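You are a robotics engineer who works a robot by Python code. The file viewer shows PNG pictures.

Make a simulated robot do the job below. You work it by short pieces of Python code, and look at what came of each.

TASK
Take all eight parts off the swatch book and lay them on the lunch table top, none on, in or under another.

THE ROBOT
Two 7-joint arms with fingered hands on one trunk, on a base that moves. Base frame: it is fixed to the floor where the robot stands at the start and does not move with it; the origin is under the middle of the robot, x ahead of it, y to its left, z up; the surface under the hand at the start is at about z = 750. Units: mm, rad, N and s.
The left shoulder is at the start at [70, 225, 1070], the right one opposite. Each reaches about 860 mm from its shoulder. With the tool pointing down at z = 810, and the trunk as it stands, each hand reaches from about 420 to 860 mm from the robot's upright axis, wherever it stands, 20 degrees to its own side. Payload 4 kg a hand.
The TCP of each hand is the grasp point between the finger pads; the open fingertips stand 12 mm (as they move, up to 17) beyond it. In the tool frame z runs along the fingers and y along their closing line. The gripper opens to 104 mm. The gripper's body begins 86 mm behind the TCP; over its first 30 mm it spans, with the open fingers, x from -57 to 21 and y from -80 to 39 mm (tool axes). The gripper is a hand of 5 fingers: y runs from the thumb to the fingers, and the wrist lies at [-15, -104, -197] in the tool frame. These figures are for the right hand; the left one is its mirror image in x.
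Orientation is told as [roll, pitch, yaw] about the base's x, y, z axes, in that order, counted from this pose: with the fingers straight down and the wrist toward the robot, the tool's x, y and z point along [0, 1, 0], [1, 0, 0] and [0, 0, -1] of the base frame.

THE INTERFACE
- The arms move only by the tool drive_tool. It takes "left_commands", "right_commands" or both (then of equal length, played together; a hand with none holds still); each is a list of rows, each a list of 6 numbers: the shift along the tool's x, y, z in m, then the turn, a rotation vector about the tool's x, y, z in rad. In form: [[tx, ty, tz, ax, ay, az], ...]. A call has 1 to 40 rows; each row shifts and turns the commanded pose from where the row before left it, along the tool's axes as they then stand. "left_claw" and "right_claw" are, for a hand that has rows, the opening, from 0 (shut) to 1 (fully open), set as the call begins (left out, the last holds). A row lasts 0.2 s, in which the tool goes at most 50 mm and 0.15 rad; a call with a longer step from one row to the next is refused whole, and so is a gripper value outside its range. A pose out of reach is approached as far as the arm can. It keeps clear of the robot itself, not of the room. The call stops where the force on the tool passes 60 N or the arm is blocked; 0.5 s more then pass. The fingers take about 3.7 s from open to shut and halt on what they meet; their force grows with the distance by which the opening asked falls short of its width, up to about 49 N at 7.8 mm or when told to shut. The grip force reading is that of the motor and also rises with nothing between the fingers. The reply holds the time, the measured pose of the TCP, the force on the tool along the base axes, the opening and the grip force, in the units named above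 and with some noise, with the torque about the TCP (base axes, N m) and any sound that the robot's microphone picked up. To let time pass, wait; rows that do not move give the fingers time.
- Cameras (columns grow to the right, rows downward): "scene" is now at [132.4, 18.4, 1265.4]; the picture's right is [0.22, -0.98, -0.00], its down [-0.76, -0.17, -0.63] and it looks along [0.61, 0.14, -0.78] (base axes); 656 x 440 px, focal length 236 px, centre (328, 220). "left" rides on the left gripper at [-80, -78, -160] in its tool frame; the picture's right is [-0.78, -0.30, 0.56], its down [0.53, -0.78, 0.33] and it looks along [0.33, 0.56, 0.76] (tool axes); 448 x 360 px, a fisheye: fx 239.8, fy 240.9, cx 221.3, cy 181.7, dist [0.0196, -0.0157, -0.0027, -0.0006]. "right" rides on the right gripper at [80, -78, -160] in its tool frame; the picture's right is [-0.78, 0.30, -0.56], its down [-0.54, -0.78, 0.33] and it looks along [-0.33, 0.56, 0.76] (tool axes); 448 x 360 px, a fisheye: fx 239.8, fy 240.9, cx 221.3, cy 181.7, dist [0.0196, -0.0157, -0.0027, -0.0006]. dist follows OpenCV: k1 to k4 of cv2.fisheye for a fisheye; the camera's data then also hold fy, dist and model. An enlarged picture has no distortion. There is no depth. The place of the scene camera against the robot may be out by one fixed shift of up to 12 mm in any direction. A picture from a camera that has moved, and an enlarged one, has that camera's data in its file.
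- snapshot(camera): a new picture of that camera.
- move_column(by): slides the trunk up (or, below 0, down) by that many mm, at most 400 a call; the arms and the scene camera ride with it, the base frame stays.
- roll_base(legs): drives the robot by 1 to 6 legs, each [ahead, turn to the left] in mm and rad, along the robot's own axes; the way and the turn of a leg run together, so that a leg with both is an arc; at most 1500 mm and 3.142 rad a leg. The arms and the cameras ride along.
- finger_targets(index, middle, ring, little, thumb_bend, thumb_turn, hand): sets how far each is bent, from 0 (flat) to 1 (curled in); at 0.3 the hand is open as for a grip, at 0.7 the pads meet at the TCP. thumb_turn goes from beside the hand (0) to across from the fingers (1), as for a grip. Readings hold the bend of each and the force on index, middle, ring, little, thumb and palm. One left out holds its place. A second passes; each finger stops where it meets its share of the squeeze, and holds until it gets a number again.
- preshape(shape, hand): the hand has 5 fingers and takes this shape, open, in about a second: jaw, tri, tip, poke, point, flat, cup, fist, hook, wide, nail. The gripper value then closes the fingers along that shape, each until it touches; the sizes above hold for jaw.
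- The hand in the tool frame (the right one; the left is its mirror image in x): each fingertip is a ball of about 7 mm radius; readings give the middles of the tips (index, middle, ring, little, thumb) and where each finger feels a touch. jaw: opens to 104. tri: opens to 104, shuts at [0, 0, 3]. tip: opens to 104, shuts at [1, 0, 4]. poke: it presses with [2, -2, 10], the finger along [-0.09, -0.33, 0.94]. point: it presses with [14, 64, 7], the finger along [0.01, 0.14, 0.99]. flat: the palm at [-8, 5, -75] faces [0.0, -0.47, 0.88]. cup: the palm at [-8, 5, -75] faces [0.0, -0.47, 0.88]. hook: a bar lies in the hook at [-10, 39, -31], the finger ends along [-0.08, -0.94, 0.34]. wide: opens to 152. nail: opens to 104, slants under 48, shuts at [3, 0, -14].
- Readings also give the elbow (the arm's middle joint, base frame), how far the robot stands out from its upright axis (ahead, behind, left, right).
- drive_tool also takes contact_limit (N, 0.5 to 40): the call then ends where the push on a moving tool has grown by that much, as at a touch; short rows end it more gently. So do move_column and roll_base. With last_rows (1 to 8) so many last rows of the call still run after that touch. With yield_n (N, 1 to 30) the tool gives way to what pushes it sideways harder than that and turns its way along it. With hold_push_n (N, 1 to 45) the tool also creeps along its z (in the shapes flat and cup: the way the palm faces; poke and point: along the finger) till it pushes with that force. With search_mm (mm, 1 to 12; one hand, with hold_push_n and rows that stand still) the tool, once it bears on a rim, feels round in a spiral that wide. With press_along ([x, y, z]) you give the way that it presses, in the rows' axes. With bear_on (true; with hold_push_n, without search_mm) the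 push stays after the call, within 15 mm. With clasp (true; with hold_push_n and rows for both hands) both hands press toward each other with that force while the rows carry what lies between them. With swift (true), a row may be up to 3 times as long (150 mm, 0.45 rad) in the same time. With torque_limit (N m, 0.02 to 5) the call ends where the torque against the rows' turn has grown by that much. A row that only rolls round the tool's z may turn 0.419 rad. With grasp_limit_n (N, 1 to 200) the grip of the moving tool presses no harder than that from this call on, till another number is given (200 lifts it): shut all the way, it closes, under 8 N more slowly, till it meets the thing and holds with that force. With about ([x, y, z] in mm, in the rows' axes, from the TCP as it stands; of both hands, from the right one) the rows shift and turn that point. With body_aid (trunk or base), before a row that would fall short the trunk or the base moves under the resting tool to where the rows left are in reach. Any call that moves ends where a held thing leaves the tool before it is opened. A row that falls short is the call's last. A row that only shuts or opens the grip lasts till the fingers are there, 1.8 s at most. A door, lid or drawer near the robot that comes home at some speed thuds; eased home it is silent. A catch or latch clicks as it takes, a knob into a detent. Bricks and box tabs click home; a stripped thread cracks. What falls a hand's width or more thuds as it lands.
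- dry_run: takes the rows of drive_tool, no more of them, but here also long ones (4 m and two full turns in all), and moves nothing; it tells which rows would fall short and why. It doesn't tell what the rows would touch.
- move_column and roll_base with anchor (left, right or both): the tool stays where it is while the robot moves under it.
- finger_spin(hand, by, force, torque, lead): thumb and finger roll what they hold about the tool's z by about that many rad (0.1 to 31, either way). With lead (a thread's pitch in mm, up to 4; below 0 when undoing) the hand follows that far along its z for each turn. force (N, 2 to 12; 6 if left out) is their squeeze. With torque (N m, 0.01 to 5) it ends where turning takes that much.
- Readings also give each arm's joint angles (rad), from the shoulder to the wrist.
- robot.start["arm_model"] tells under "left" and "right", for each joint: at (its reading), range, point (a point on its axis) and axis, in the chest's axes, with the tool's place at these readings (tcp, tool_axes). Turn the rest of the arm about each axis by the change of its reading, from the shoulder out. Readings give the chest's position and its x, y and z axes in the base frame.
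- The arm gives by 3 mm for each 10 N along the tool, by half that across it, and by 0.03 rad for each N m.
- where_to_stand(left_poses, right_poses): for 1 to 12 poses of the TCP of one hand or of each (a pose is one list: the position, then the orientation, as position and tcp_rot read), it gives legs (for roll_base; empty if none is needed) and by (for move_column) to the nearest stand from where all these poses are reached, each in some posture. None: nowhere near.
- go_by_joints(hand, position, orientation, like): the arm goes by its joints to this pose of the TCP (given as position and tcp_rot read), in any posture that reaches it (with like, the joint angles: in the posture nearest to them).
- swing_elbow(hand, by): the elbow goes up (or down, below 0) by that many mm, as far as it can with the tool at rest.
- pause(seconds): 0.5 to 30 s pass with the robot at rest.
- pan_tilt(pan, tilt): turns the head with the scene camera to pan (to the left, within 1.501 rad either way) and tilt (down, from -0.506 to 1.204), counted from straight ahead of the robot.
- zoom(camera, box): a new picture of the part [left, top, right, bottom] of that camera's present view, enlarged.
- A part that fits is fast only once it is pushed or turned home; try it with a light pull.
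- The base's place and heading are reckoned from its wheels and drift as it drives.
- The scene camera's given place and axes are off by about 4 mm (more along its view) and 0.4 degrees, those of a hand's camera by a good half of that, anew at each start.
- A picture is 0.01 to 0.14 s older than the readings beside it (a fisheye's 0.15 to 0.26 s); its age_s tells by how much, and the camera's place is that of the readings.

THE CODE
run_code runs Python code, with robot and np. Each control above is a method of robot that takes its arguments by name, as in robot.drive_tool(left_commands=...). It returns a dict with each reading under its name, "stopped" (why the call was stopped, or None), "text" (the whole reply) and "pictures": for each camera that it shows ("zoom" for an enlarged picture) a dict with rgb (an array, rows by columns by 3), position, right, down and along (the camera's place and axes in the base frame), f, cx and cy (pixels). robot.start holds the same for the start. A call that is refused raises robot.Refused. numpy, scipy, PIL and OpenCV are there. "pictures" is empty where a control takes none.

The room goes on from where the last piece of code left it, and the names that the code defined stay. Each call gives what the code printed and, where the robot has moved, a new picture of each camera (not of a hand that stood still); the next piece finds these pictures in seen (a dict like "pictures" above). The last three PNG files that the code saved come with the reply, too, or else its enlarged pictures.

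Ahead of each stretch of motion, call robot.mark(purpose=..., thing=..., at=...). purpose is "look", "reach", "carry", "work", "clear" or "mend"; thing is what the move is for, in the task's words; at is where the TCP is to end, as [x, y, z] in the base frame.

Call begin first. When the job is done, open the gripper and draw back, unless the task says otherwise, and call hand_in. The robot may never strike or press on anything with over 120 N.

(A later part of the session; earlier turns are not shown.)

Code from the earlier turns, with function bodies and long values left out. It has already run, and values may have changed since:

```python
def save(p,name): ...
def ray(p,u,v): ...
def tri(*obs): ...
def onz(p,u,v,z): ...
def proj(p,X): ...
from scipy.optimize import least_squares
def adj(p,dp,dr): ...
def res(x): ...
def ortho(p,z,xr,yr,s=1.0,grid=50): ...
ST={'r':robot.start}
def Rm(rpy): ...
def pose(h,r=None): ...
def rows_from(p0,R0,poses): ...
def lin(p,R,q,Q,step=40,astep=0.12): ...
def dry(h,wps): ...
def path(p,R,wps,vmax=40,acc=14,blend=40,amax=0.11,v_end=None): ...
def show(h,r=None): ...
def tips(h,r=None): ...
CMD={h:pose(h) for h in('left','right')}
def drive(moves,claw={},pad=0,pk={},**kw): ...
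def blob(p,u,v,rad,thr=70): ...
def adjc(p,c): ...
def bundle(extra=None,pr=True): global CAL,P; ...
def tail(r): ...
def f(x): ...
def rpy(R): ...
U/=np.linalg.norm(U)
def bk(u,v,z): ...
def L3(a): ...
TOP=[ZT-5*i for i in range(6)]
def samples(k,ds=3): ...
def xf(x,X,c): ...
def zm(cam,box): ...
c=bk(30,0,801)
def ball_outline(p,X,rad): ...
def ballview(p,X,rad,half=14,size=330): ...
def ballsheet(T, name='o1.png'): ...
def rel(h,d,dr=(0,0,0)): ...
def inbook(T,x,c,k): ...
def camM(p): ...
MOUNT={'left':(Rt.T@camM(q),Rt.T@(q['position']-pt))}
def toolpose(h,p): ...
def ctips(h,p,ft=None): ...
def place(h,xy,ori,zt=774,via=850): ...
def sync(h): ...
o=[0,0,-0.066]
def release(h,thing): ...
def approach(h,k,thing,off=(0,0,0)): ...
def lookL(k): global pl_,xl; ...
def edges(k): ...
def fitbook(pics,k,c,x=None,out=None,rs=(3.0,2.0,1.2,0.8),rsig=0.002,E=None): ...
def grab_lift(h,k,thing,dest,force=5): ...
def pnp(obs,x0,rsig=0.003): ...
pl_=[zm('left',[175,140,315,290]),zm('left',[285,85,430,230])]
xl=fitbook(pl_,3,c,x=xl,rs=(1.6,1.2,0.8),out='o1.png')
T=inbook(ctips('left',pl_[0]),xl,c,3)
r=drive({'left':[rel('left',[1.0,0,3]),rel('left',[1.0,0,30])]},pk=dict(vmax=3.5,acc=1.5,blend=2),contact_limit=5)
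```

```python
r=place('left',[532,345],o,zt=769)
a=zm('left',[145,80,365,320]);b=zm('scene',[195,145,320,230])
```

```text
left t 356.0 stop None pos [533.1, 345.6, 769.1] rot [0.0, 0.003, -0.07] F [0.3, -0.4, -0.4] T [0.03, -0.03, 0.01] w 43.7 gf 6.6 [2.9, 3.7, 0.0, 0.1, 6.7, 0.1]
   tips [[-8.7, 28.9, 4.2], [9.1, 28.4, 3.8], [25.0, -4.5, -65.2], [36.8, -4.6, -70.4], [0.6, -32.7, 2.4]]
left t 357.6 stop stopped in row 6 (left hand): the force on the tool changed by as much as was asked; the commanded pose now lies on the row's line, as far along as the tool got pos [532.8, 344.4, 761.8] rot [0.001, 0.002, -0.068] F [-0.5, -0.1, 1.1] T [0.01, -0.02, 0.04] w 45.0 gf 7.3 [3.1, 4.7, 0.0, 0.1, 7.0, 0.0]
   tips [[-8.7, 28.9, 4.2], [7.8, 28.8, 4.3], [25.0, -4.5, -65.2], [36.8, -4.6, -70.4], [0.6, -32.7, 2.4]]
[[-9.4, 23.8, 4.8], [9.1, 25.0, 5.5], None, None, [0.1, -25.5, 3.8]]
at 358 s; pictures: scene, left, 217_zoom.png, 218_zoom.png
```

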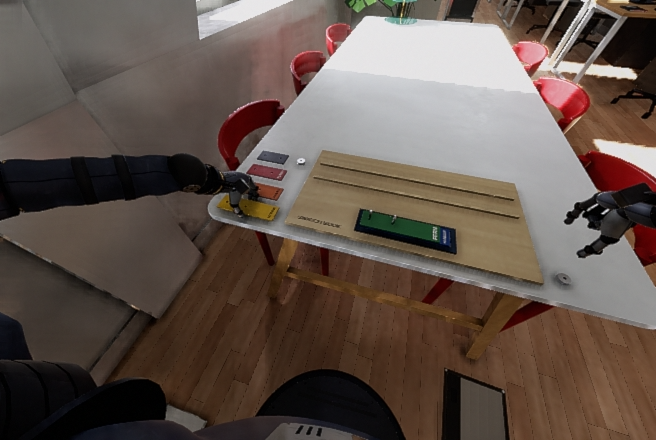

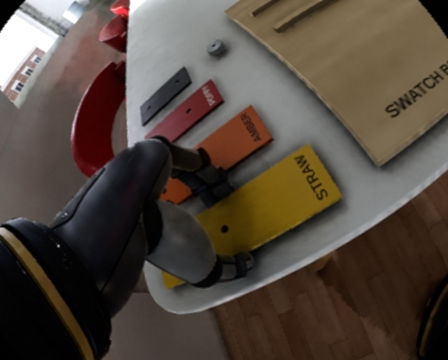

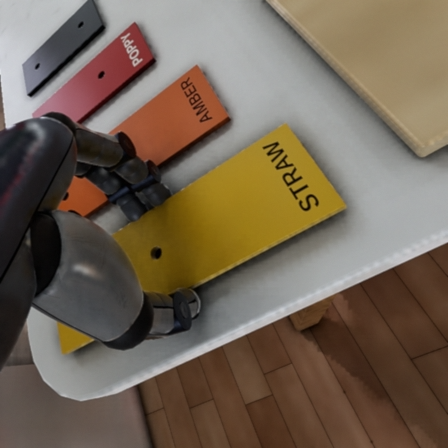

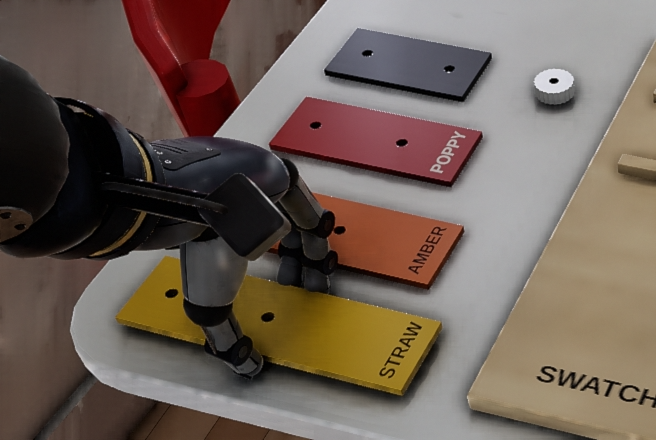

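```python
def camat(h,pos,ori):
    M,t=MOUNT[h];R=Rm(ori);W=R@M;p=dict(robot.start['pictures'][h]);p['position']=np.array(pos)+R@t;p['right'],p['down'],p['along']=W.T;return p
restL=([520,260,900],[0,0,-0.6])
print(proj(camat('left',*restL),np.array([bk(0,0,780),bk(90,0,780),bk(200,0,780)])))
g=bk(76,0,TOP[4]+2)
d1=dry('left',[([532,345,825],o),restL]);print(d1)
d2=dry('right',[(g+[0,0,80],o),(g,o),(g+[0,0,70],o),([690,-527,830],[0,0,-0.85]),([690,-527,761],[0,0,-0.85]),([690,-527,830],[0,0,-0.85]),(g+[0,-12,80],o),(g+[0,-12,-5],o),(g+[0,-12,80],o),([570,-520,830],[0,0,-0.85]),([570,-520,761],[0,0,-0.85])]);print(d2)
if 'every row' in d1 and 'every row' in d2:
    release('left','STRAW leaf of the swatch book')
    robot.mark(purpose='reach',thing='FERN leaf of the swatch book',at=L3(g))
    r=robot.preshape(shape='tri',hand='right');ST['r']=r;CMD['right']=pose('right');sync('right')
    r=drive({'left':[([532,345,830],o),restL],'right':[([g[0],g[1]-6,865],o),(g+[0,0,14],o)]},claw={'right':62/104,'left':62/104},pk=dict(vmax=40,acc=11,blend=32),pad=1,grasp_limit_n=7)
    print(tips('right'))
    pr_=[zm('right',[40,110,190,260]),zm('right',[160,160,300,320])];b=zm('scene',[355,193,455,260])
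```

```text
[[337.29959377  75.15699292]
 [354.23043205  38.72846657]
 [368.13340086   6.02869283]]
every row is in reach
left fingertips at the last pose, as now bent (base frame): [[538.0, 237.0, 897.0], [548.0, 251.0, 897.0], [529.0, 284.0, 966.0], [536.0, 294.0, 972.0], [493.0, 278.0, 898.0]]
every row is in reach
right fingertips at the last pose, as now bent (base frame): [[597.0, -550.0, 757.0], [561.0, -523.0, 808.0], [547.0, -531.0, 816.0], [537.0, -538.0, 823.0], [543.0, -489.0, 758.0]]
left t 359.3 stop None pos [533.0, 344.2, 761.8] rot [0.003, 0.002, -0.07] F [-0.4, -0.4, 0.6] T [0.05, -0.03, 0.01] w 63.8 gf 0.1 [0.0, 0.3, 0.0, 0.0, 0.1, 0.1]
   tips [[-8.6, 38.7, 4.1], [9.2, 39.4, 4.5], [24.8, -6.6, -55.9], [37.0, -7.5, -61.9], [0.3, -38.6, 1.9]]
sync [532.2 344.5 762.9] [532.8 344.4 761.8]
sync [ 519.2 -398.5  869.7] [ 519.5 -399.   870. ]
left t 363.3 stop None pos [520.6, 261.1, 899.8] rot [0.002, -0.001, -0.596] F [-0.4, -0.2, -0.2] T [0.02, -0.02, 0.02] w 62.7 gf 0.0 [0.1, 0.0, 0.0, 0.0, 0.0, 0.1]
   tips [[-8.6, 38.7, 4.1], [9.3, 37.8, 4.2], [24.9, -7.3, -55.0], [36.7, -9.7, -62.0], [0.3, -38.6, 1.9]]
right t 363.3 stop None pos [541.0, -71.1, 795.8] rot [0.001, -0.004, -0.063] F [-0.2, 0.1, -0.1] T [-0.03, 0.03, 0.02] w 62.0 gf 0.0 [0.0, 0.0, 0.0, 0.0, 0.0, 0.1]
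   tips [[9.1, 37.9, 4.1], [-9.3, 38.5, 4.0], [-25.9, -7.3, -55.1], [-35.9, -7.9, -62.5], [-0.2, -38.9, 2.3]]
[[ 579.4  -64.4  791.9]
 [ 578.9  -82.8  791.9]
 [ 531.9  -96.5  850.8]
 [ 530.6 -106.5  858.2]
 [ 502.2  -68.8  793.3]]
at 363 s; pictures: scene, right, left, 227_zoom.png, 228_zoom.png, 229_zoom.png
```

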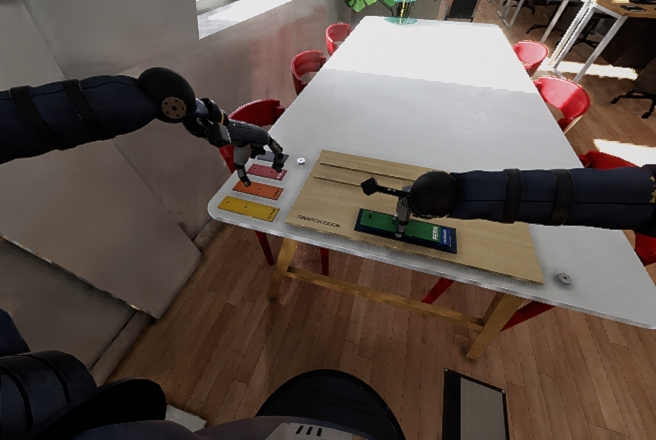

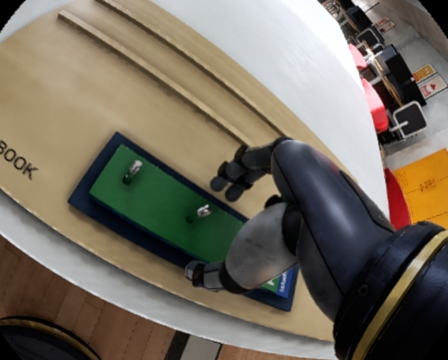

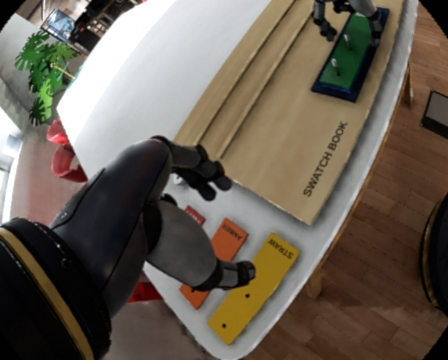

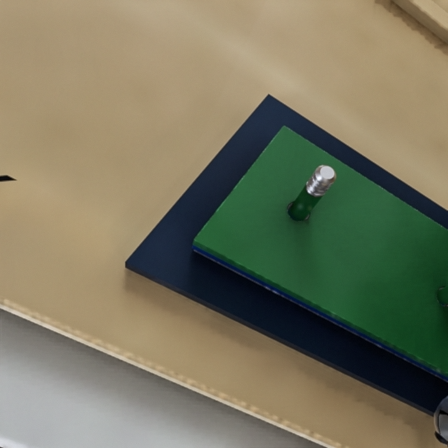

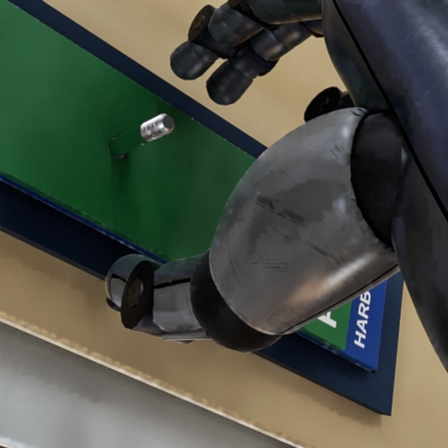

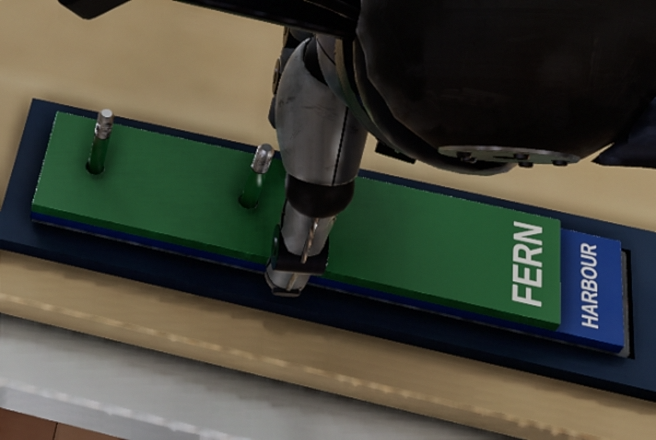

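```python
lz=zm('left',[300,0,400,105]);lz2=zm('left',[315,5,390,65]);rz=zm('right',[175,160,270,295])
```

```text
at 363 s; pictures: 231_zoom.png, 232_zoom.png, 233_zoom.png
```

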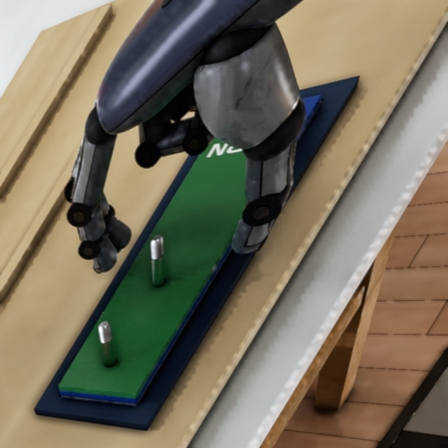

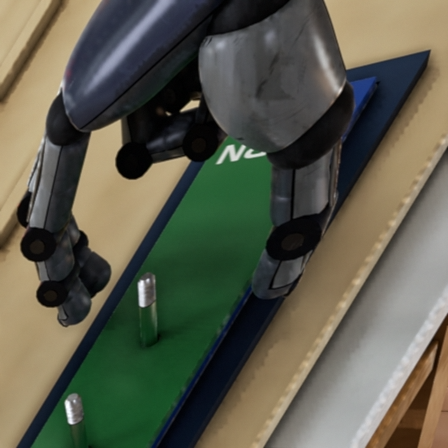

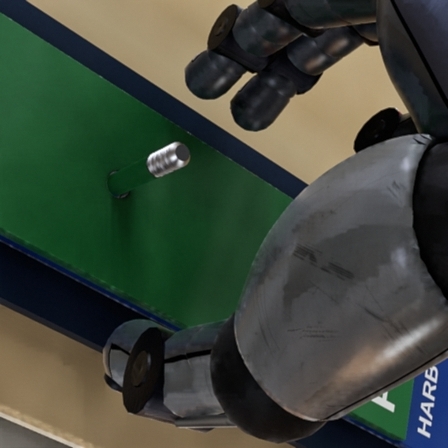

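```python
def local(obs,fixed,free,groups=()):
    names=list(free);X0=np.array([free[n] for n in names],float)
    def f(x):
        C={k:x[6*i:6*i+6] for i,k in enumerate('srl')};Pt=dict(fixed);Pt.update(zip(names,x[18:].reshape(-1,3)));r=[]
        for k,p,d in obs:
            for n,(u,v) in d.items():r+=list((proj(p,xf(C[k],bk(*Pt[n])[None],c))[0]-[u,v])/(1.5 if n in('I','M','T') else 1))
        for k in 'srl':r+=list(C[k][:3]/5)+list(C[k][3:]/0.012)
        for g_ in groups:
            for n in g_[1:]:r.append((Pt[n][2]-Pt[g_[0]][2])/0.1)
        r+=list((x[18:]-X0.ravel())/20)
        return np.array(r)
    s=least_squares(f,np.r_[np.zeros(18),X0.ravel()],x_scale='jac',loss='soft_l1')
    print(s.x[:18].reshape(3,6).round(3),np.abs(s.fun).max().round(1))
    out=dict(zip(names,s.x[18:].reshape(-1,3).round(1)));print(out);return out,{k:s.x[6*i:6*i+6] for i,k in enumerate('srl')}
fixed=dict(gFL=(-20,25,781),gNL=(-20,-25,781),gFR=(176,25,781),gNR=(176,-25,781))
free=dict(nFL=(-33,38,769),nNL=(-33,-38,769),nNR=(217,-38,769),bNR=(200,-25,776),p1=(0,0,812),p2=(60,0,812),I=(67,38,792),M=(85,38,792),T=(76,-39,793))
obs=[('r',pr_[0],dict(gFL=(284,126),gNL=(193,242),nFL=(269,94),nNL=(125,264),p1=(327,173))),
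('r',pr_[1],dict(p2=(167,123),nNR=(391,414),bNR=(377,370))),
('r',rz,dict(p2=(181,153),I=(208,77),M=(254,108),T=(134,350))),
('l',lz,dict(gFL=(59,387),gNL=(136,398),nFL=(34,411),nNL=(147,425),nNR=(359,76),bNR=(322,95),p1=(104,324),p2=(156,239))),
('l',lz2,dict(p1=(73,397),p2=(146,276),nNR=(430,50),bNR=(376,77),I=(74,307),M=(94,272),T=(272,279))),
('s',b,dict(gFL=(57,112),gNL=(32,209),gFR=(561,218),gNR=(560,322),bNR=(623,345),nFL=(33,98),p1=(106,114),p2=(266,149),T=(286,275)))]
out,CX=local(obs,fixed,free,[('nFL','nNL','nNR'),('p1','p2')])
print(inbook(tips('right')[[0,1,4]],CX['r'],c,4),CMD['right'][0])
```

```text
[[-2.098  0.975 -0.514 -0.01  -0.017  0.006]
 [-1.403  3.906  0.529 -0.012 -0.003  0.003]
 [-0.309  2.35  -2.054  0.004  0.004  0.006]] 3.1
{'nFL': array([-31.8,  39.7, 770. ]), 'nNL': array([-31.9, -36.7, 770.1]), 'nNR': array([218.3, -36.6, 770. ]), 'bNR': array([199.2, -25.3, 777. ]), 'p1': array([  0.2,   0.6, 813.9]), 'p2': array([ 59.8,   0.3, 813.9]), 'I': array([ 67.4,  36. , 794.9]), 'M': array([ 82.7,  33.6, 798.4]), 'T': array([ 75.7, -39. , 792.9])}
[[ 69.8  38.8   9.7]
 [ 88.2  39.3   9.5]
 [ 78.6 -38.   11.3]] [541.58924018 -72.16000853 797.        ]
at 363 s; pictures: none, as the robot has not moved
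```

```python
r=drive({'right':[rel('right',[0,0,-11.6])]},pk=dict(vmax=5,acc=4),contact_limit=3,pad=1)
if not r['stopped'] and abs(r['right_position'][2]-784.2)<1.5:
    r=drive({'right':[]},claw={'right':0.0},pad=4,grasp_limit_n=7);print(r.get('right_touch'),r.get('right_mean force'))
lz2=zm('left',[315,5,390,65]);rz=zm('right',[175,160,270,295]);b=zm('scene',[355,193,455,260])
```

```text
right t 364.5 stop None pos [540.9, -72.8, 785.5] rot [-0.001, -0.004, -0.063] F [0.2, 0.2, 0.5] T [0.02, 0.02, 0.0] w 62.0 gf 0.2 [0.1, 0.0, 0.1, 0.1, 0.0, 0.1]
   tips [[9.1, 37.9, 4.1], [-9.3, 38.5, 4.0], [-25.9, -7.3, -55.1], [-35.9, -7.9, -62.5], [-0.2, -38.9, 2.3]]
right t 366.6 stop None pos [541.9, -72.0, 784.6] rot [-0.001, -0.003, -0.065] F [0.9, -0.4, 1.7] T [0.0, 0.02, -0.02] w 44.7 gf 6.9 [4.0, 3.3, 0.1, 0.1, 5.7, 0.1]
   tips [[9.7, 29.7, 3.8], [-8.4, 28.7, 4.5], [-24.4, -6.2, -64.1], [-36.1, -7.2, -68.7], [-0.1, -30.9, 3.3]]
[[8.7, 25.2, 5.6], [-8.8, 24.5, 4.3], None, None, [0.0, -25.1, 4.9]] [0.88, -0.13, 0.5]
at 367 s; pictures: scene, right, 236_zoom.png, 237_zoom.png, 238_zoom.png
```

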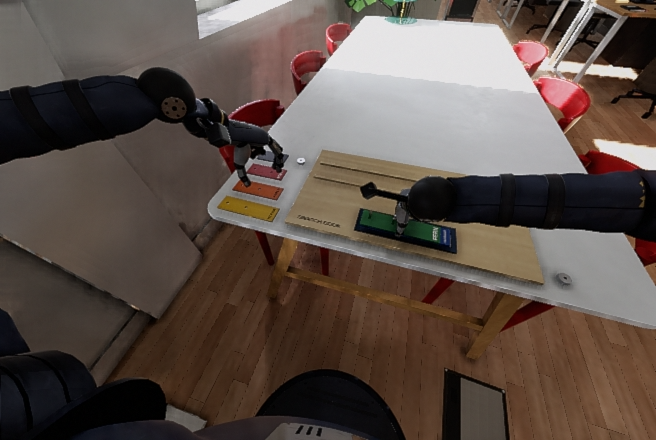

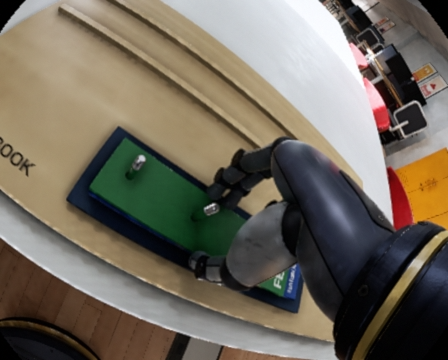

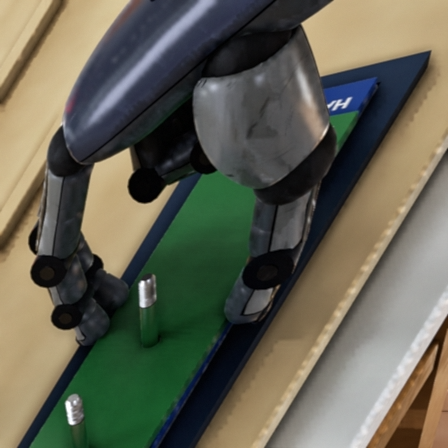

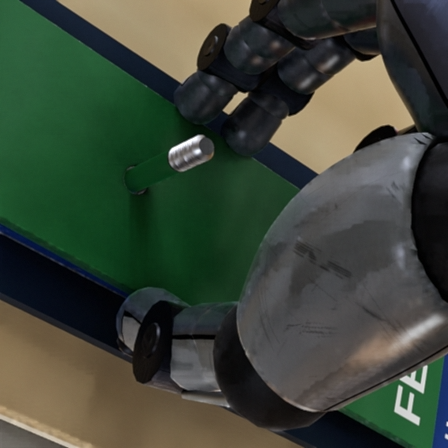

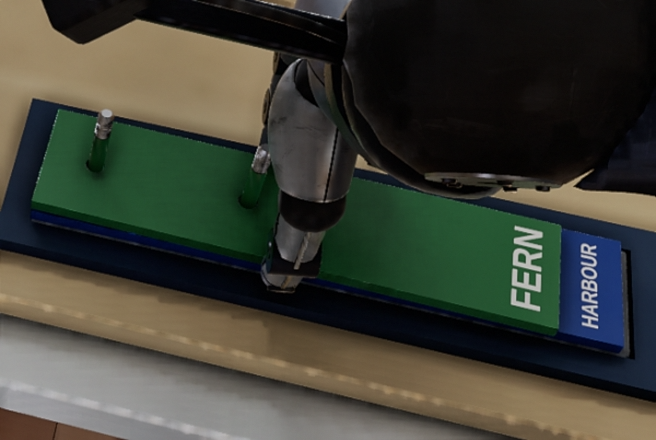

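```python
r=drive({'right':[rel('right',[0.7,0,-1.7])]},claw={'right':53/104},pad=1)
r=drive({'right':[]},claw={'right':0.0},pad=4,grasp_limit_n=7);print(r.get('right_touch'),r.get('right_mean force'))
lz2=zm('left',[315,5,390,65]);rz=zm('right',[175,160,270,295]);b=zm('scene',[355,193,455,260])
```

```text
right t 367.7 stop None pos [541.0, -72.5, 783.0] rot [-0.002, -0.004, -0.063] F [0.2, 0.1, -0.5] T [-0.02, 0.01, 0.02] w 51.8 gf 0.0 [0.0, 0.0, 0.0, 0.0, 0.0, 0.0]
   tips [[8.3, 32.8, 4.0], [-7.4, 33.2, 3.3], [-24.4, -7.2, -61.5], [-37.3, -7.9, -67.1], [0.8, -33.9, 2.8]]
right t 369.2 stop None pos [541.3, -72.5, 783.0] rot [-0.002, -0.004, -0.063] F [0.3, -0.3, 0.3] T [-0.05, -0.05, 0.01] w 45.2 gf 6.5 [3.4, 3.9, 0.0, 0.0, 6.8, 0.0]
   tips [[8.8, 30.1, 3.7], [-8.5, 29.2, 4.0], [-24.4, -6.9, -62.7], [-35.6, -7.1, -68.8], [-0.5, -30.4, 2.9]]
[[9.0, 24.5, 4.4], [-9.1, 23.2, 4.3], None, None, [-0.4, -25.9, 3.0]] [0.5, 0.02, 0.06]
at 369 s; pictures: scene, 242_zoom.png, 243_zoom.png, 244_zoom.png
```

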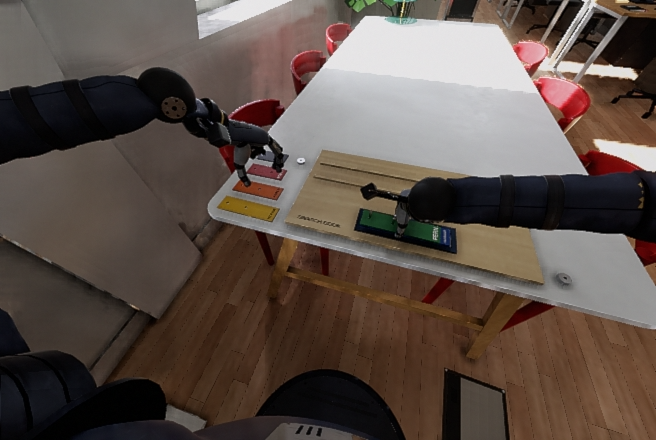

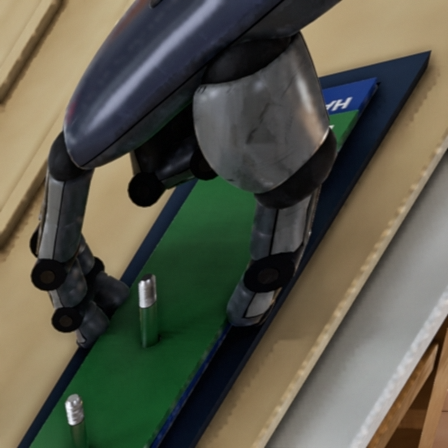

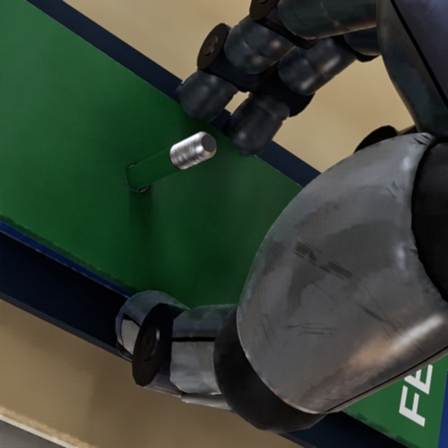

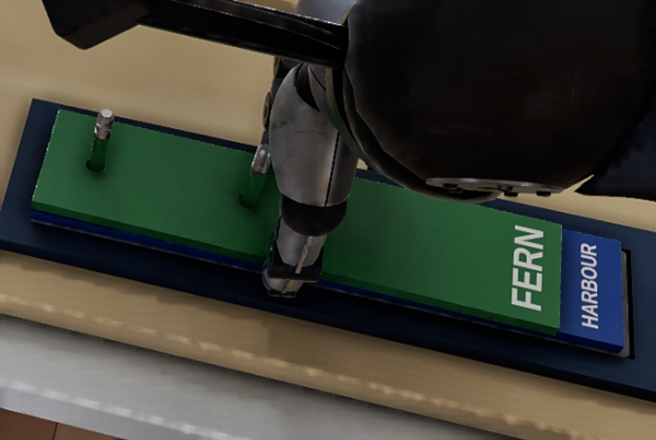

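```python
GCMD=CMD['right'][0].copy();print(GCMD)
robot.mark(purpose='carry',thing='FERN leaf of the swatch book',at=[690,-527,762])
r=drive({'right':[rel('right',[0.4,0,14])]},pk=dict(vmax=3,acc=1.5),contact_limit=5);print(r.get('right_touch'))
lz=zm('left',[300,0,400,105]);b=zm('scene',[355,190,455,257])
```

```text
[542.28924018 -72.16000853 783.7       ]
right t 371.0 stop None pos [542.7, -72.5, 797.8] rot [-0.002, -0.004, -0.063] F [-0.9, 0.4, -0.2] T [0.03, -0.01, 0.02] w 44.5 gf 6.6 [3.1, 3.7, 0.0, 0.0, 6.9, 0.0]
   tips [[9.2, 29.3, 4.2], [-8.5, 29.2, 4.0], [-25.2, -4.6, -66.1], [-36.9, -6.2, -69.8], [-0.5, -30.4, 2.9]]
[[8.9, 23.9, 3.9], [-9.3, 24.2, 4.2], None, None, [-0.5, -26.8, 3.1]]
at 371 s; pictures: scene, right, 247_zoom.png, 248_zoom.png
```

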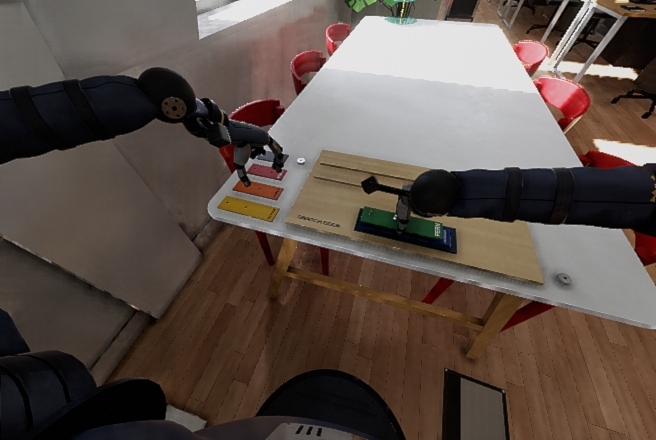

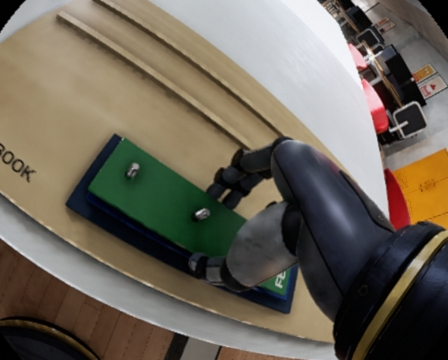

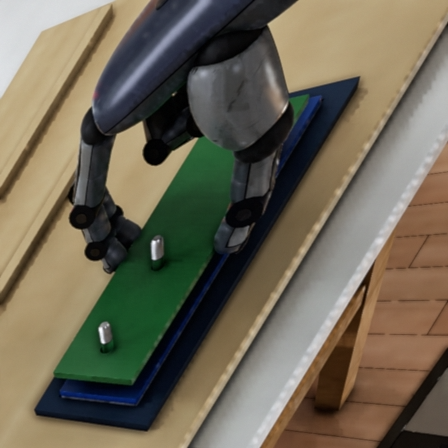

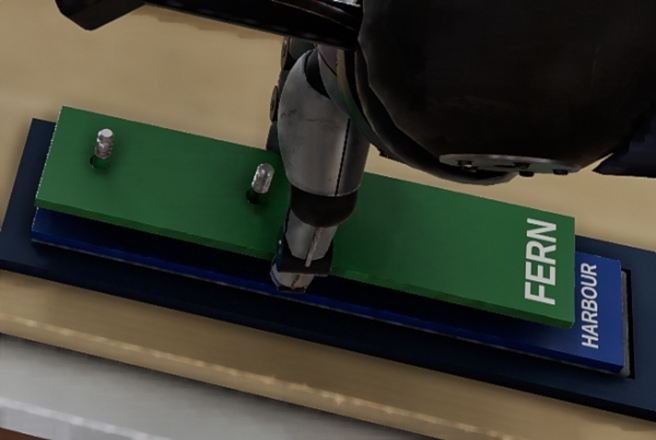

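```python
r=drive({'right':[rel('right',[-0.3,0,33])]},pk=dict(vmax=4,acc=1.5),contact_limit=5);print(r.get('right_touch'))
lz=zm('left',[295,0,400,105]);b=zm('scene',[355,180,460,250]);b2=zm('scene',[490,150,656,330])
print(onz(b2,*proj(b2,np.array([486,-440,762]))[0],762),proj(b2,np.array([486,-440,762])))
```

```text
right t 373.7 stop None pos [543.5, -71.9, 832.0] rot [0.0, -0.004, -0.063] F [-0.8, 0.3, -0.6] T [0.01, 0.03, 0.01] w 45.2 gf 7.0 [3.3, 3.5, 0.1, 0.0, 7.0, 0.1]
   tips [[9.2, 29.3, 4.2], [-8.5, 29.2, 4.0], [-25.2, -4.6, -66.1], [-36.9, -6.2, -69.8], [0.2, -32.3, 2.8]]
[[8.8, 23.5, 3.9], [-9.0, 23.3, 4.3], None, None, [-0.8, -25.8, 3.0]]
[ 485.99826447 -440.00904692  762.        ] [[429.60499116 314.98322849]]
at 374 s; pictures: scene, right, 251_zoom.png, 252_zoom.png, 253_zoom.png
```

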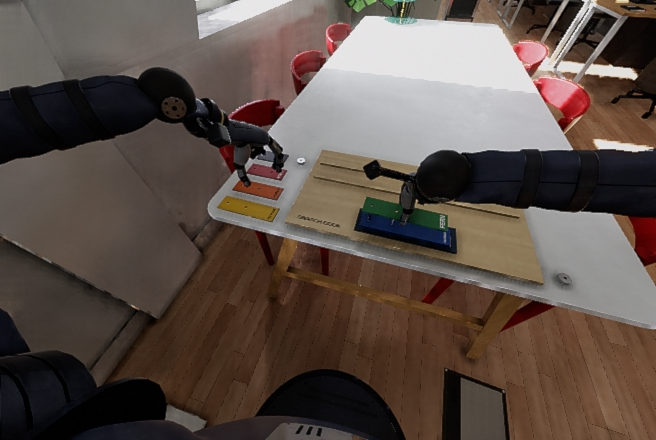

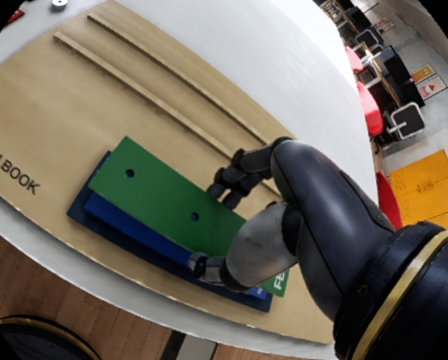

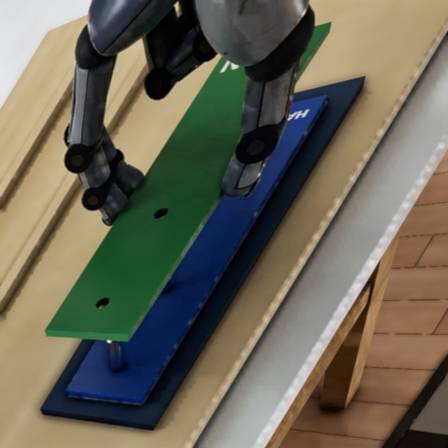

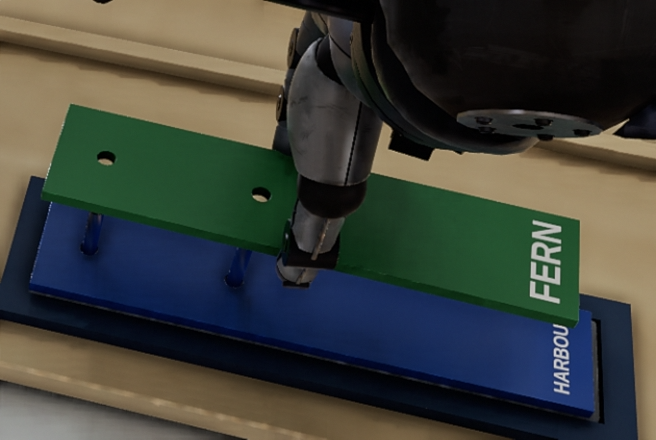

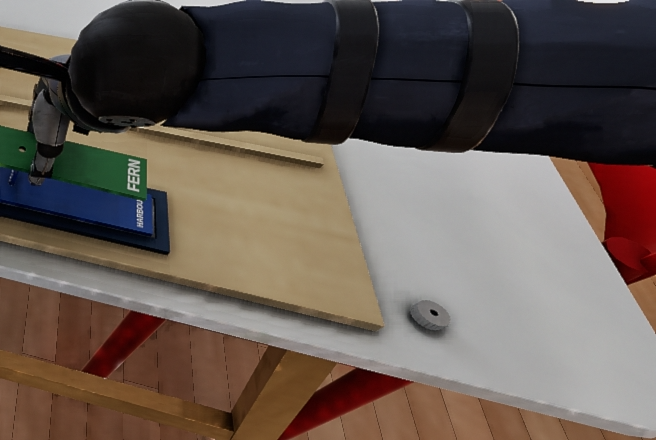

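```python
o3=[0,0,-0.85]
def place(h,xy,ori,zt=774,via=850):
    p,R=CMD[h]
    r=drive({h:[([p[0],p[1]-10,via],rpy(R)),([xy[0],xy[1],via-25],ori),([xy[0],xy[1],zt],ori)]},pk=dict(vmax=36,acc=9,blend=35))
    if not r['stopped']:
        r=drive({h:[([xy[0],xy[1],zt-14],ori)]},pk=dict(vmax=2,acc=3),contact_limit=2.5)
    print(r.get(h+'_touch'));return r
r=place('right',[690,-525],o3,zt=771)
a=zm('right',[60,80,330,330]);b=zm('scene',[490,170,640,290])
```

```text
right t 378.1 stop None pos [691.1, -525.9, 772.7] rot [0.001, -0.002, -0.85] F [0.1, 0.2, -1.0] T [-0.01, -0.02, -0.04] w 44.8 gf 6.7 [3.9, 3.7, 0.0, 0.0, 7.5, 0.1]
   tips [[9.2, 29.3, 4.2], [-8.5, 29.2, 4.0], [-25.2, -4.6, -66.1], [-36.9, -6.2, -69.8], [0.1, -30.7, 2.5]]
right t 380.0 stop stopped in row 7 (right hand): the force on the tool changed by as much as was asked; the commanded pose now lies on the row's line, as far along as the tool got pos [691.1, -524.8, 761.9] rot [-0.001, -0.002, -0.85] F [0.2, -0.4, 0.6] T [-0.02, 0.04, 0.03] w 44.6 gf 6.4 [3.0, 4.8, 0.1, 0.0, 7.2, 0.2]
   tips [[9.2, 29.3, 4.2], [-8.5, 29.2, 4.0], [-25.2, -4.6, -66.1], [-36.9, -6.2, -69.8], [0.4, -31.5, 3.0]]
[[9.6, 23.3, 4.0], [-8.6, 25.0, 5.9], None, None, [-0.3, -26.6, 3.8]]
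at 380 s; pictures: scene, right, 257_zoom.png, 258_zoom.png
```

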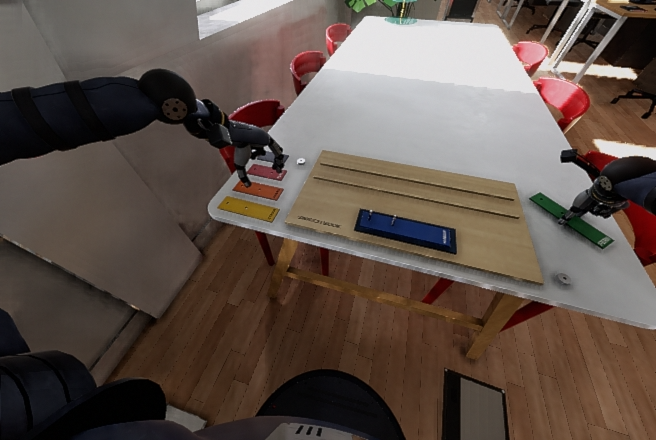

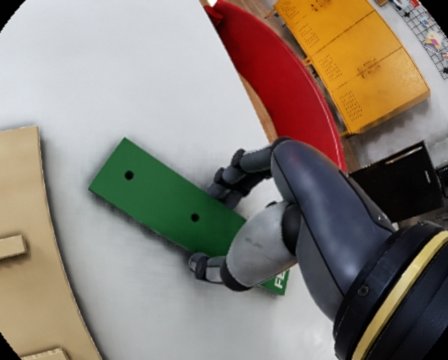

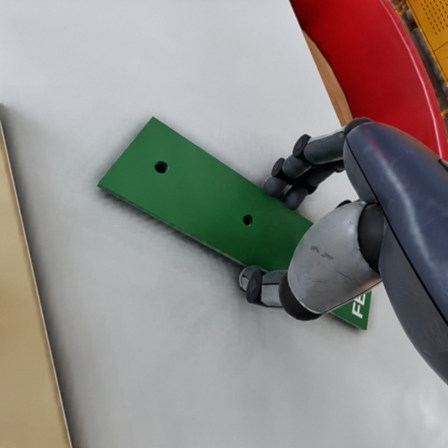

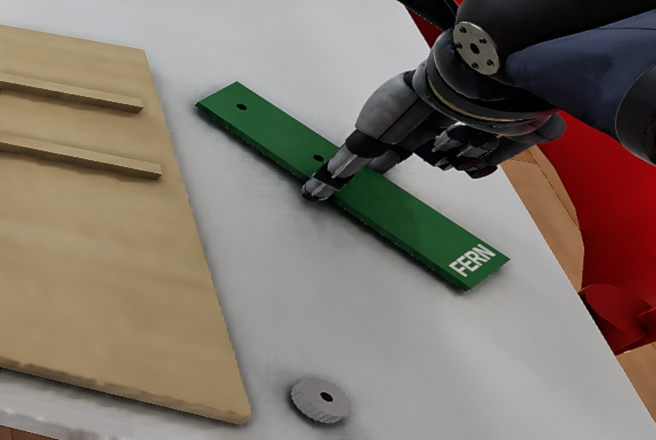

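```python
release('right','FERN leaf of the swatch book')
g=GCMD+U*13+[0,0,-5];p,R=CMD['right']
robot.mark(purpose='reach',thing='HARBOUR leaf of the swatch book',at=L3(g))
r=drive({'right':[([p[0],p[1],825],rpy(R)),([g[0],g[1]-6,862],o),(g+[0,0,12],o)]},claw={'right':57/104},pk=dict(vmax=42,acc=11,blend=32),pad=1)
lz2=zm('left',[315,5,390,65]);rz=zm('right',[175,160,270,295]);b=zm('scene',[355,193,460,263]);print(CMD['right'][0])
```

```text
right t 381.7 stop None pos [691.1, -525.0, 761.8] rot [-0.001, -0.002, -0.85] F [0.3, 0.6, -0.1] T [-0.03, -0.03, 0.01] w 63.8 gf 0.0 [0.0, 0.5, 0.0, 0.0, 0.1, 0.1]
   tips [[8.6, 38.6, 3.7], [-9.1, 39.6, 3.4], [-24.9, -6.9, -56.1], [-36.8, -8.5, -62.2], [0.5, -39.6, 3.1]]
sync [ 690.6 -525.2  761.8] [ 691.1 -524.8  761.9]
right t 385.7 stop None pos [541.2, -85.8, 792.6] rot [0.0, 0.003, -0.064] F [0.4, 0.1, -0.9] T [-0.01, -0.01, 0.02] w 56.5 gf 0.1 [0.0, 0.1, 0.0, 0.0, 0.0, 0.0]
   tips [[8.6, 34.6, 3.9], [-9.1, 35.9, 3.7], [-24.8, -7.1, -54.4], [-36.8, -8.5, -62.2], [-0.3, -35.9, 2.9]]
[541.50055758 -85.13606262 790.7       ]
at 386 s; pictures: scene, right, 263_zoom.png, 264_zoom.png, 265_zoom.png
```

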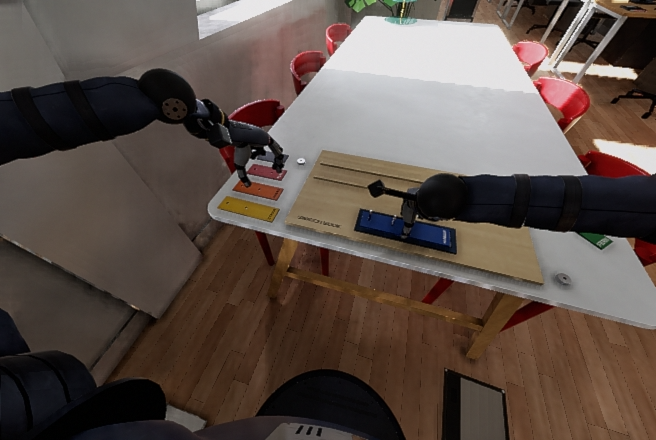

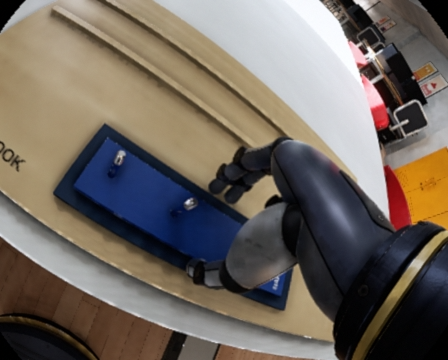

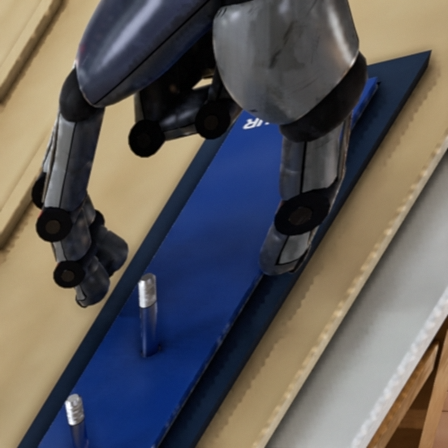

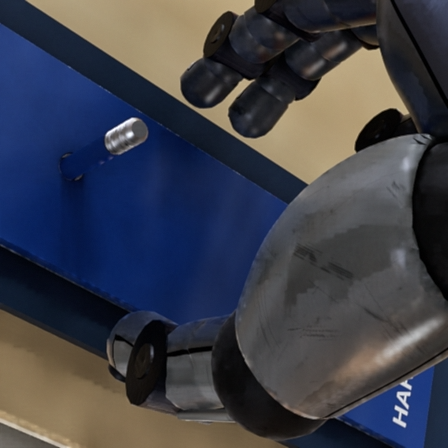

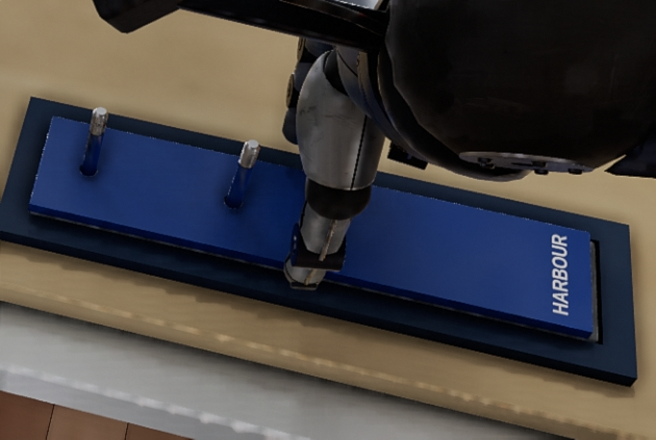

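```python
r=drive({'right':[rel('right',[-0.7,0,-5]),rel('right',[-0.7,0,-16])]},pk=dict(vmax=2.5,acc=3,blend=2),contact_limit=5);print(r.get('right_touch'))
lz2=zm('left',[315,5,390,65]);rz=zm('right',[175,160,270,295]);b=zm('scene',[380,205,440,245])
```

```text
right t 387.8 stop stopped in row 7 (right hand): the force on the tool changed by as much as was asked; the commanded pose now lies on the row's line, as far along as the tool got pos [541.0, -84.4, 780.0] rot [0.0, -0.001, -0.066] F [0.3, 0.3, 0.5] T [-0.01, -0.07, 0.0] w 57.2 gf 0.1 [0.1, 1.1, 0.0, 0.0, 0.0, 0.0]
   tips [[9.0, 36.1, 4.1], [-9.1, 35.9, 3.7], [-24.8, -7.1, -54.4], [-36.8, -8.5, -62.2], [-1.0, -37.4, 3.4]]
[None, [-12.1, 35.4, 11.8], None, None, None]
at 388 s; pictures: scene, right, 268_zoom.png, 269_zoom.png, 270_zoom.png
```

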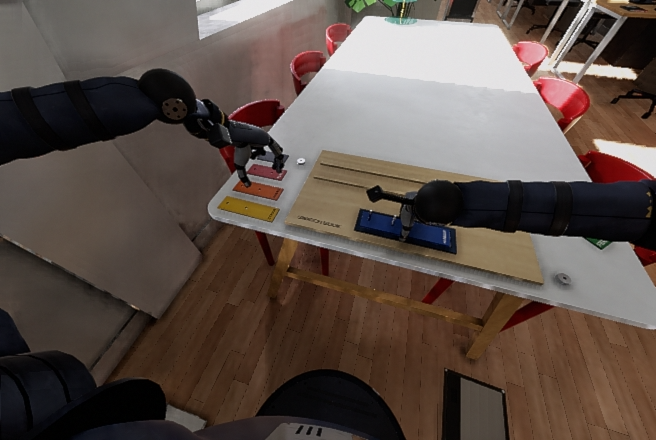

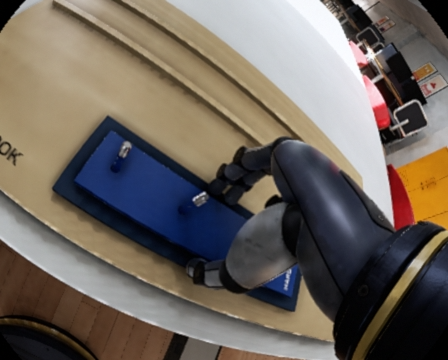

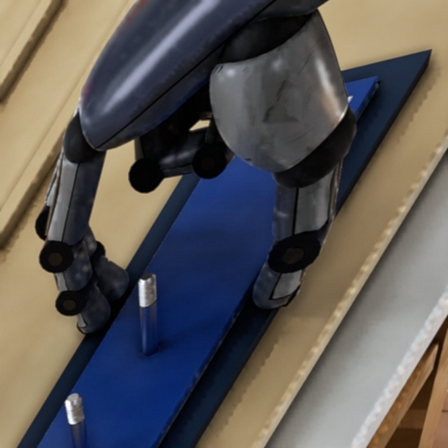

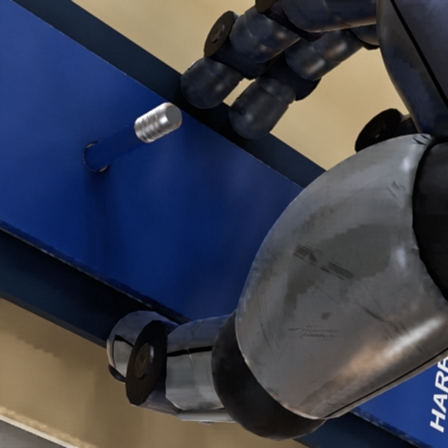

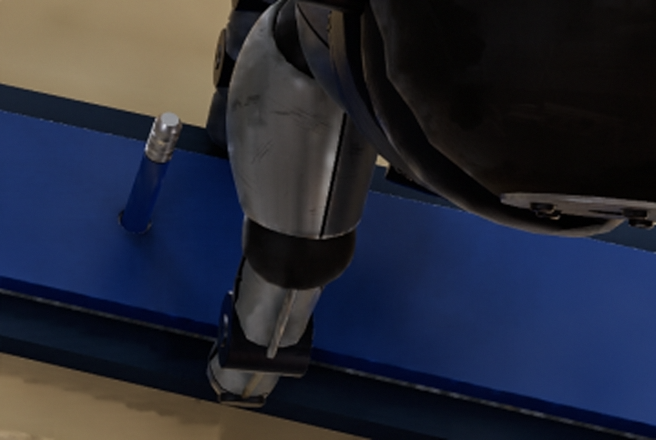

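```python
r=drive({'right':[]},pad=3,hold_push_n=5);print(r.get('right_touch'),r.get('right_mean force'))
r=drive({'right':[]},claw={'right':0.0},pad=4,hold_push_n=5,grasp_limit_n=10);print(r.get('right_touch'),r.get('right_mean force'));tail(r)
lz2=zm('left',[315,5,390,65]);rz=zm('right',[175,160,270,295]);b=zm('scene',[380,205,440,245])
```

```text
right t 388.7 stop None pos [541.2, -84.2, 779.9] rot [0.0, -0.007, -0.065] F [0.2, -0.3, 6.0] T [-0.09, -0.17, -0.05] w 56.8 gf 0.0 [0.1, 5.9, 0.0, 0.0, 0.1, 0.0]
   tips [[8.6, 34.6, 4.3], [-9.9, 34.5, 3.1], [-24.8, -7.1, -54.4], [-36.8, -8.5, -62.2], [-1.0, -37.4, 3.4]]
[None, [-10.4, 35.0, 12.0], None, None, None] [0.33, -0.14, 3.53]
right t 390.5 stop None pos [541.3, -84.3, 779.8] rot [0.001, -0.004, -0.065] F [1.6, 0.6, 4.5] T [0.01, 0.02, -0.02] w 45.5 gf 4.9 [3.5, 4.2, 0.0, 0.1, 6.7, 0.0]
   tips [[8.8, 29.5, 3.9], [-9.3, 28.5, 4.1], [-24.9, -6.1, -60.8], [-36.3, -6.9, -66.5], [0.1, -30.4, 2.9]]
[[8.4, 24.2, 6.6], [-9.7, 24.3, 7.8], None, None, [1.5, -27.7, 7.2]] [1.28, 0.37, 4.76]
head pan, tilt: [0.222, 0.894] | head:
at 391 s; pictures: scene, right, 274_zoom.png, 275_zoom.png, 276_zoom.png
```

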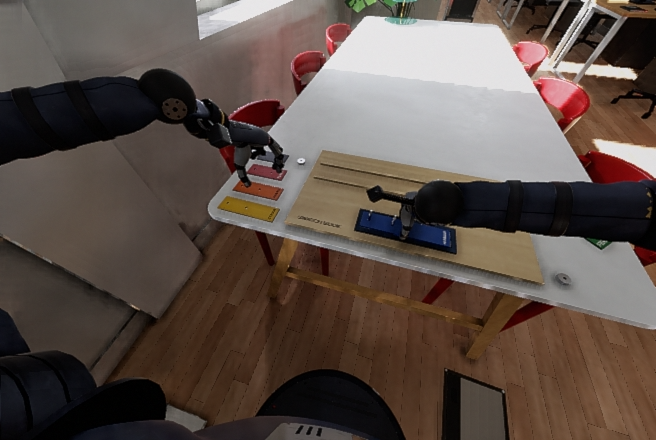

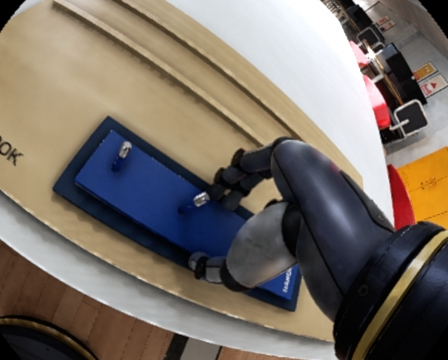

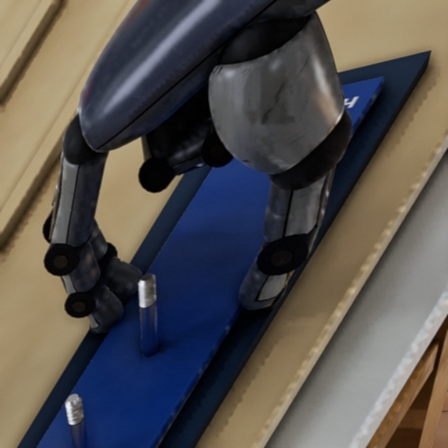

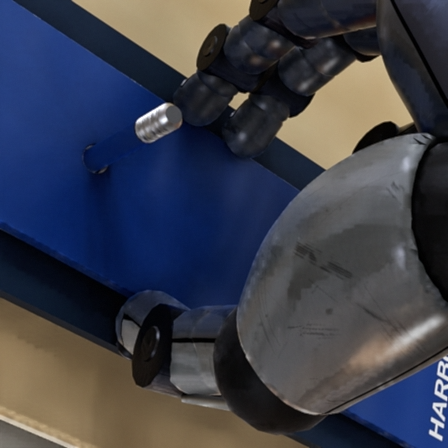

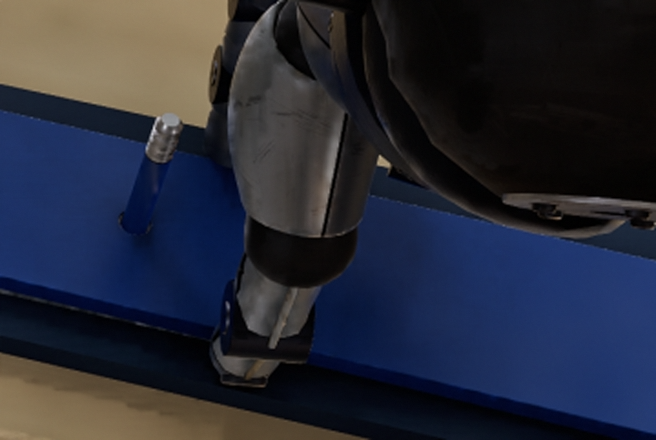

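```python
sync('right')
robot.mark(purpose='carry',thing='HARBOUR leaf of the swatch book',at=[567,-519,762])
r=drive({'right':[rel('right',[0.4,0,10])]},pk=dict(vmax=2,acc=1),contact_limit=12,pad=2);print(r.get('right_touch'),r.get('right_mean force'))
lz2=zm('left',[300,0,400,105]);rz=zm('right',[175,160,270,295]);b=zm('scene',[355,193,460,263])
```

```text
sync [540.7 -84.1 778.1] [541.  -84.4 780. ]
right t 392.5 stop None pos [541.4, -84.3, 788.1] rot [0.001, 0.002, -0.065] F [0.8, -0.3, -1.3] T [-0.03, -0.04, 0.01] w 36.4 gf 10.2 [2.8, 3.9, 0.1, 0.1, 5.8, 0.1]
   tips [[8.2, 24.2, 3.5], [-8.8, 26.1, 3.4], [-24.4, -4.2, -65.6], [-37.1, -5.0, -70.2], [-0.3, -24.4, 2.2]]
[[12.1, 23.8, 10.9], [-4.8, 24.6, 10.6], None, None, [-4.7, -26.4, 11.3]] [0.84, -0.04, -0.45]
at 393 s; pictures: scene, right, 280_zoom.png, 281_zoom.png, 282_zoom.png
```

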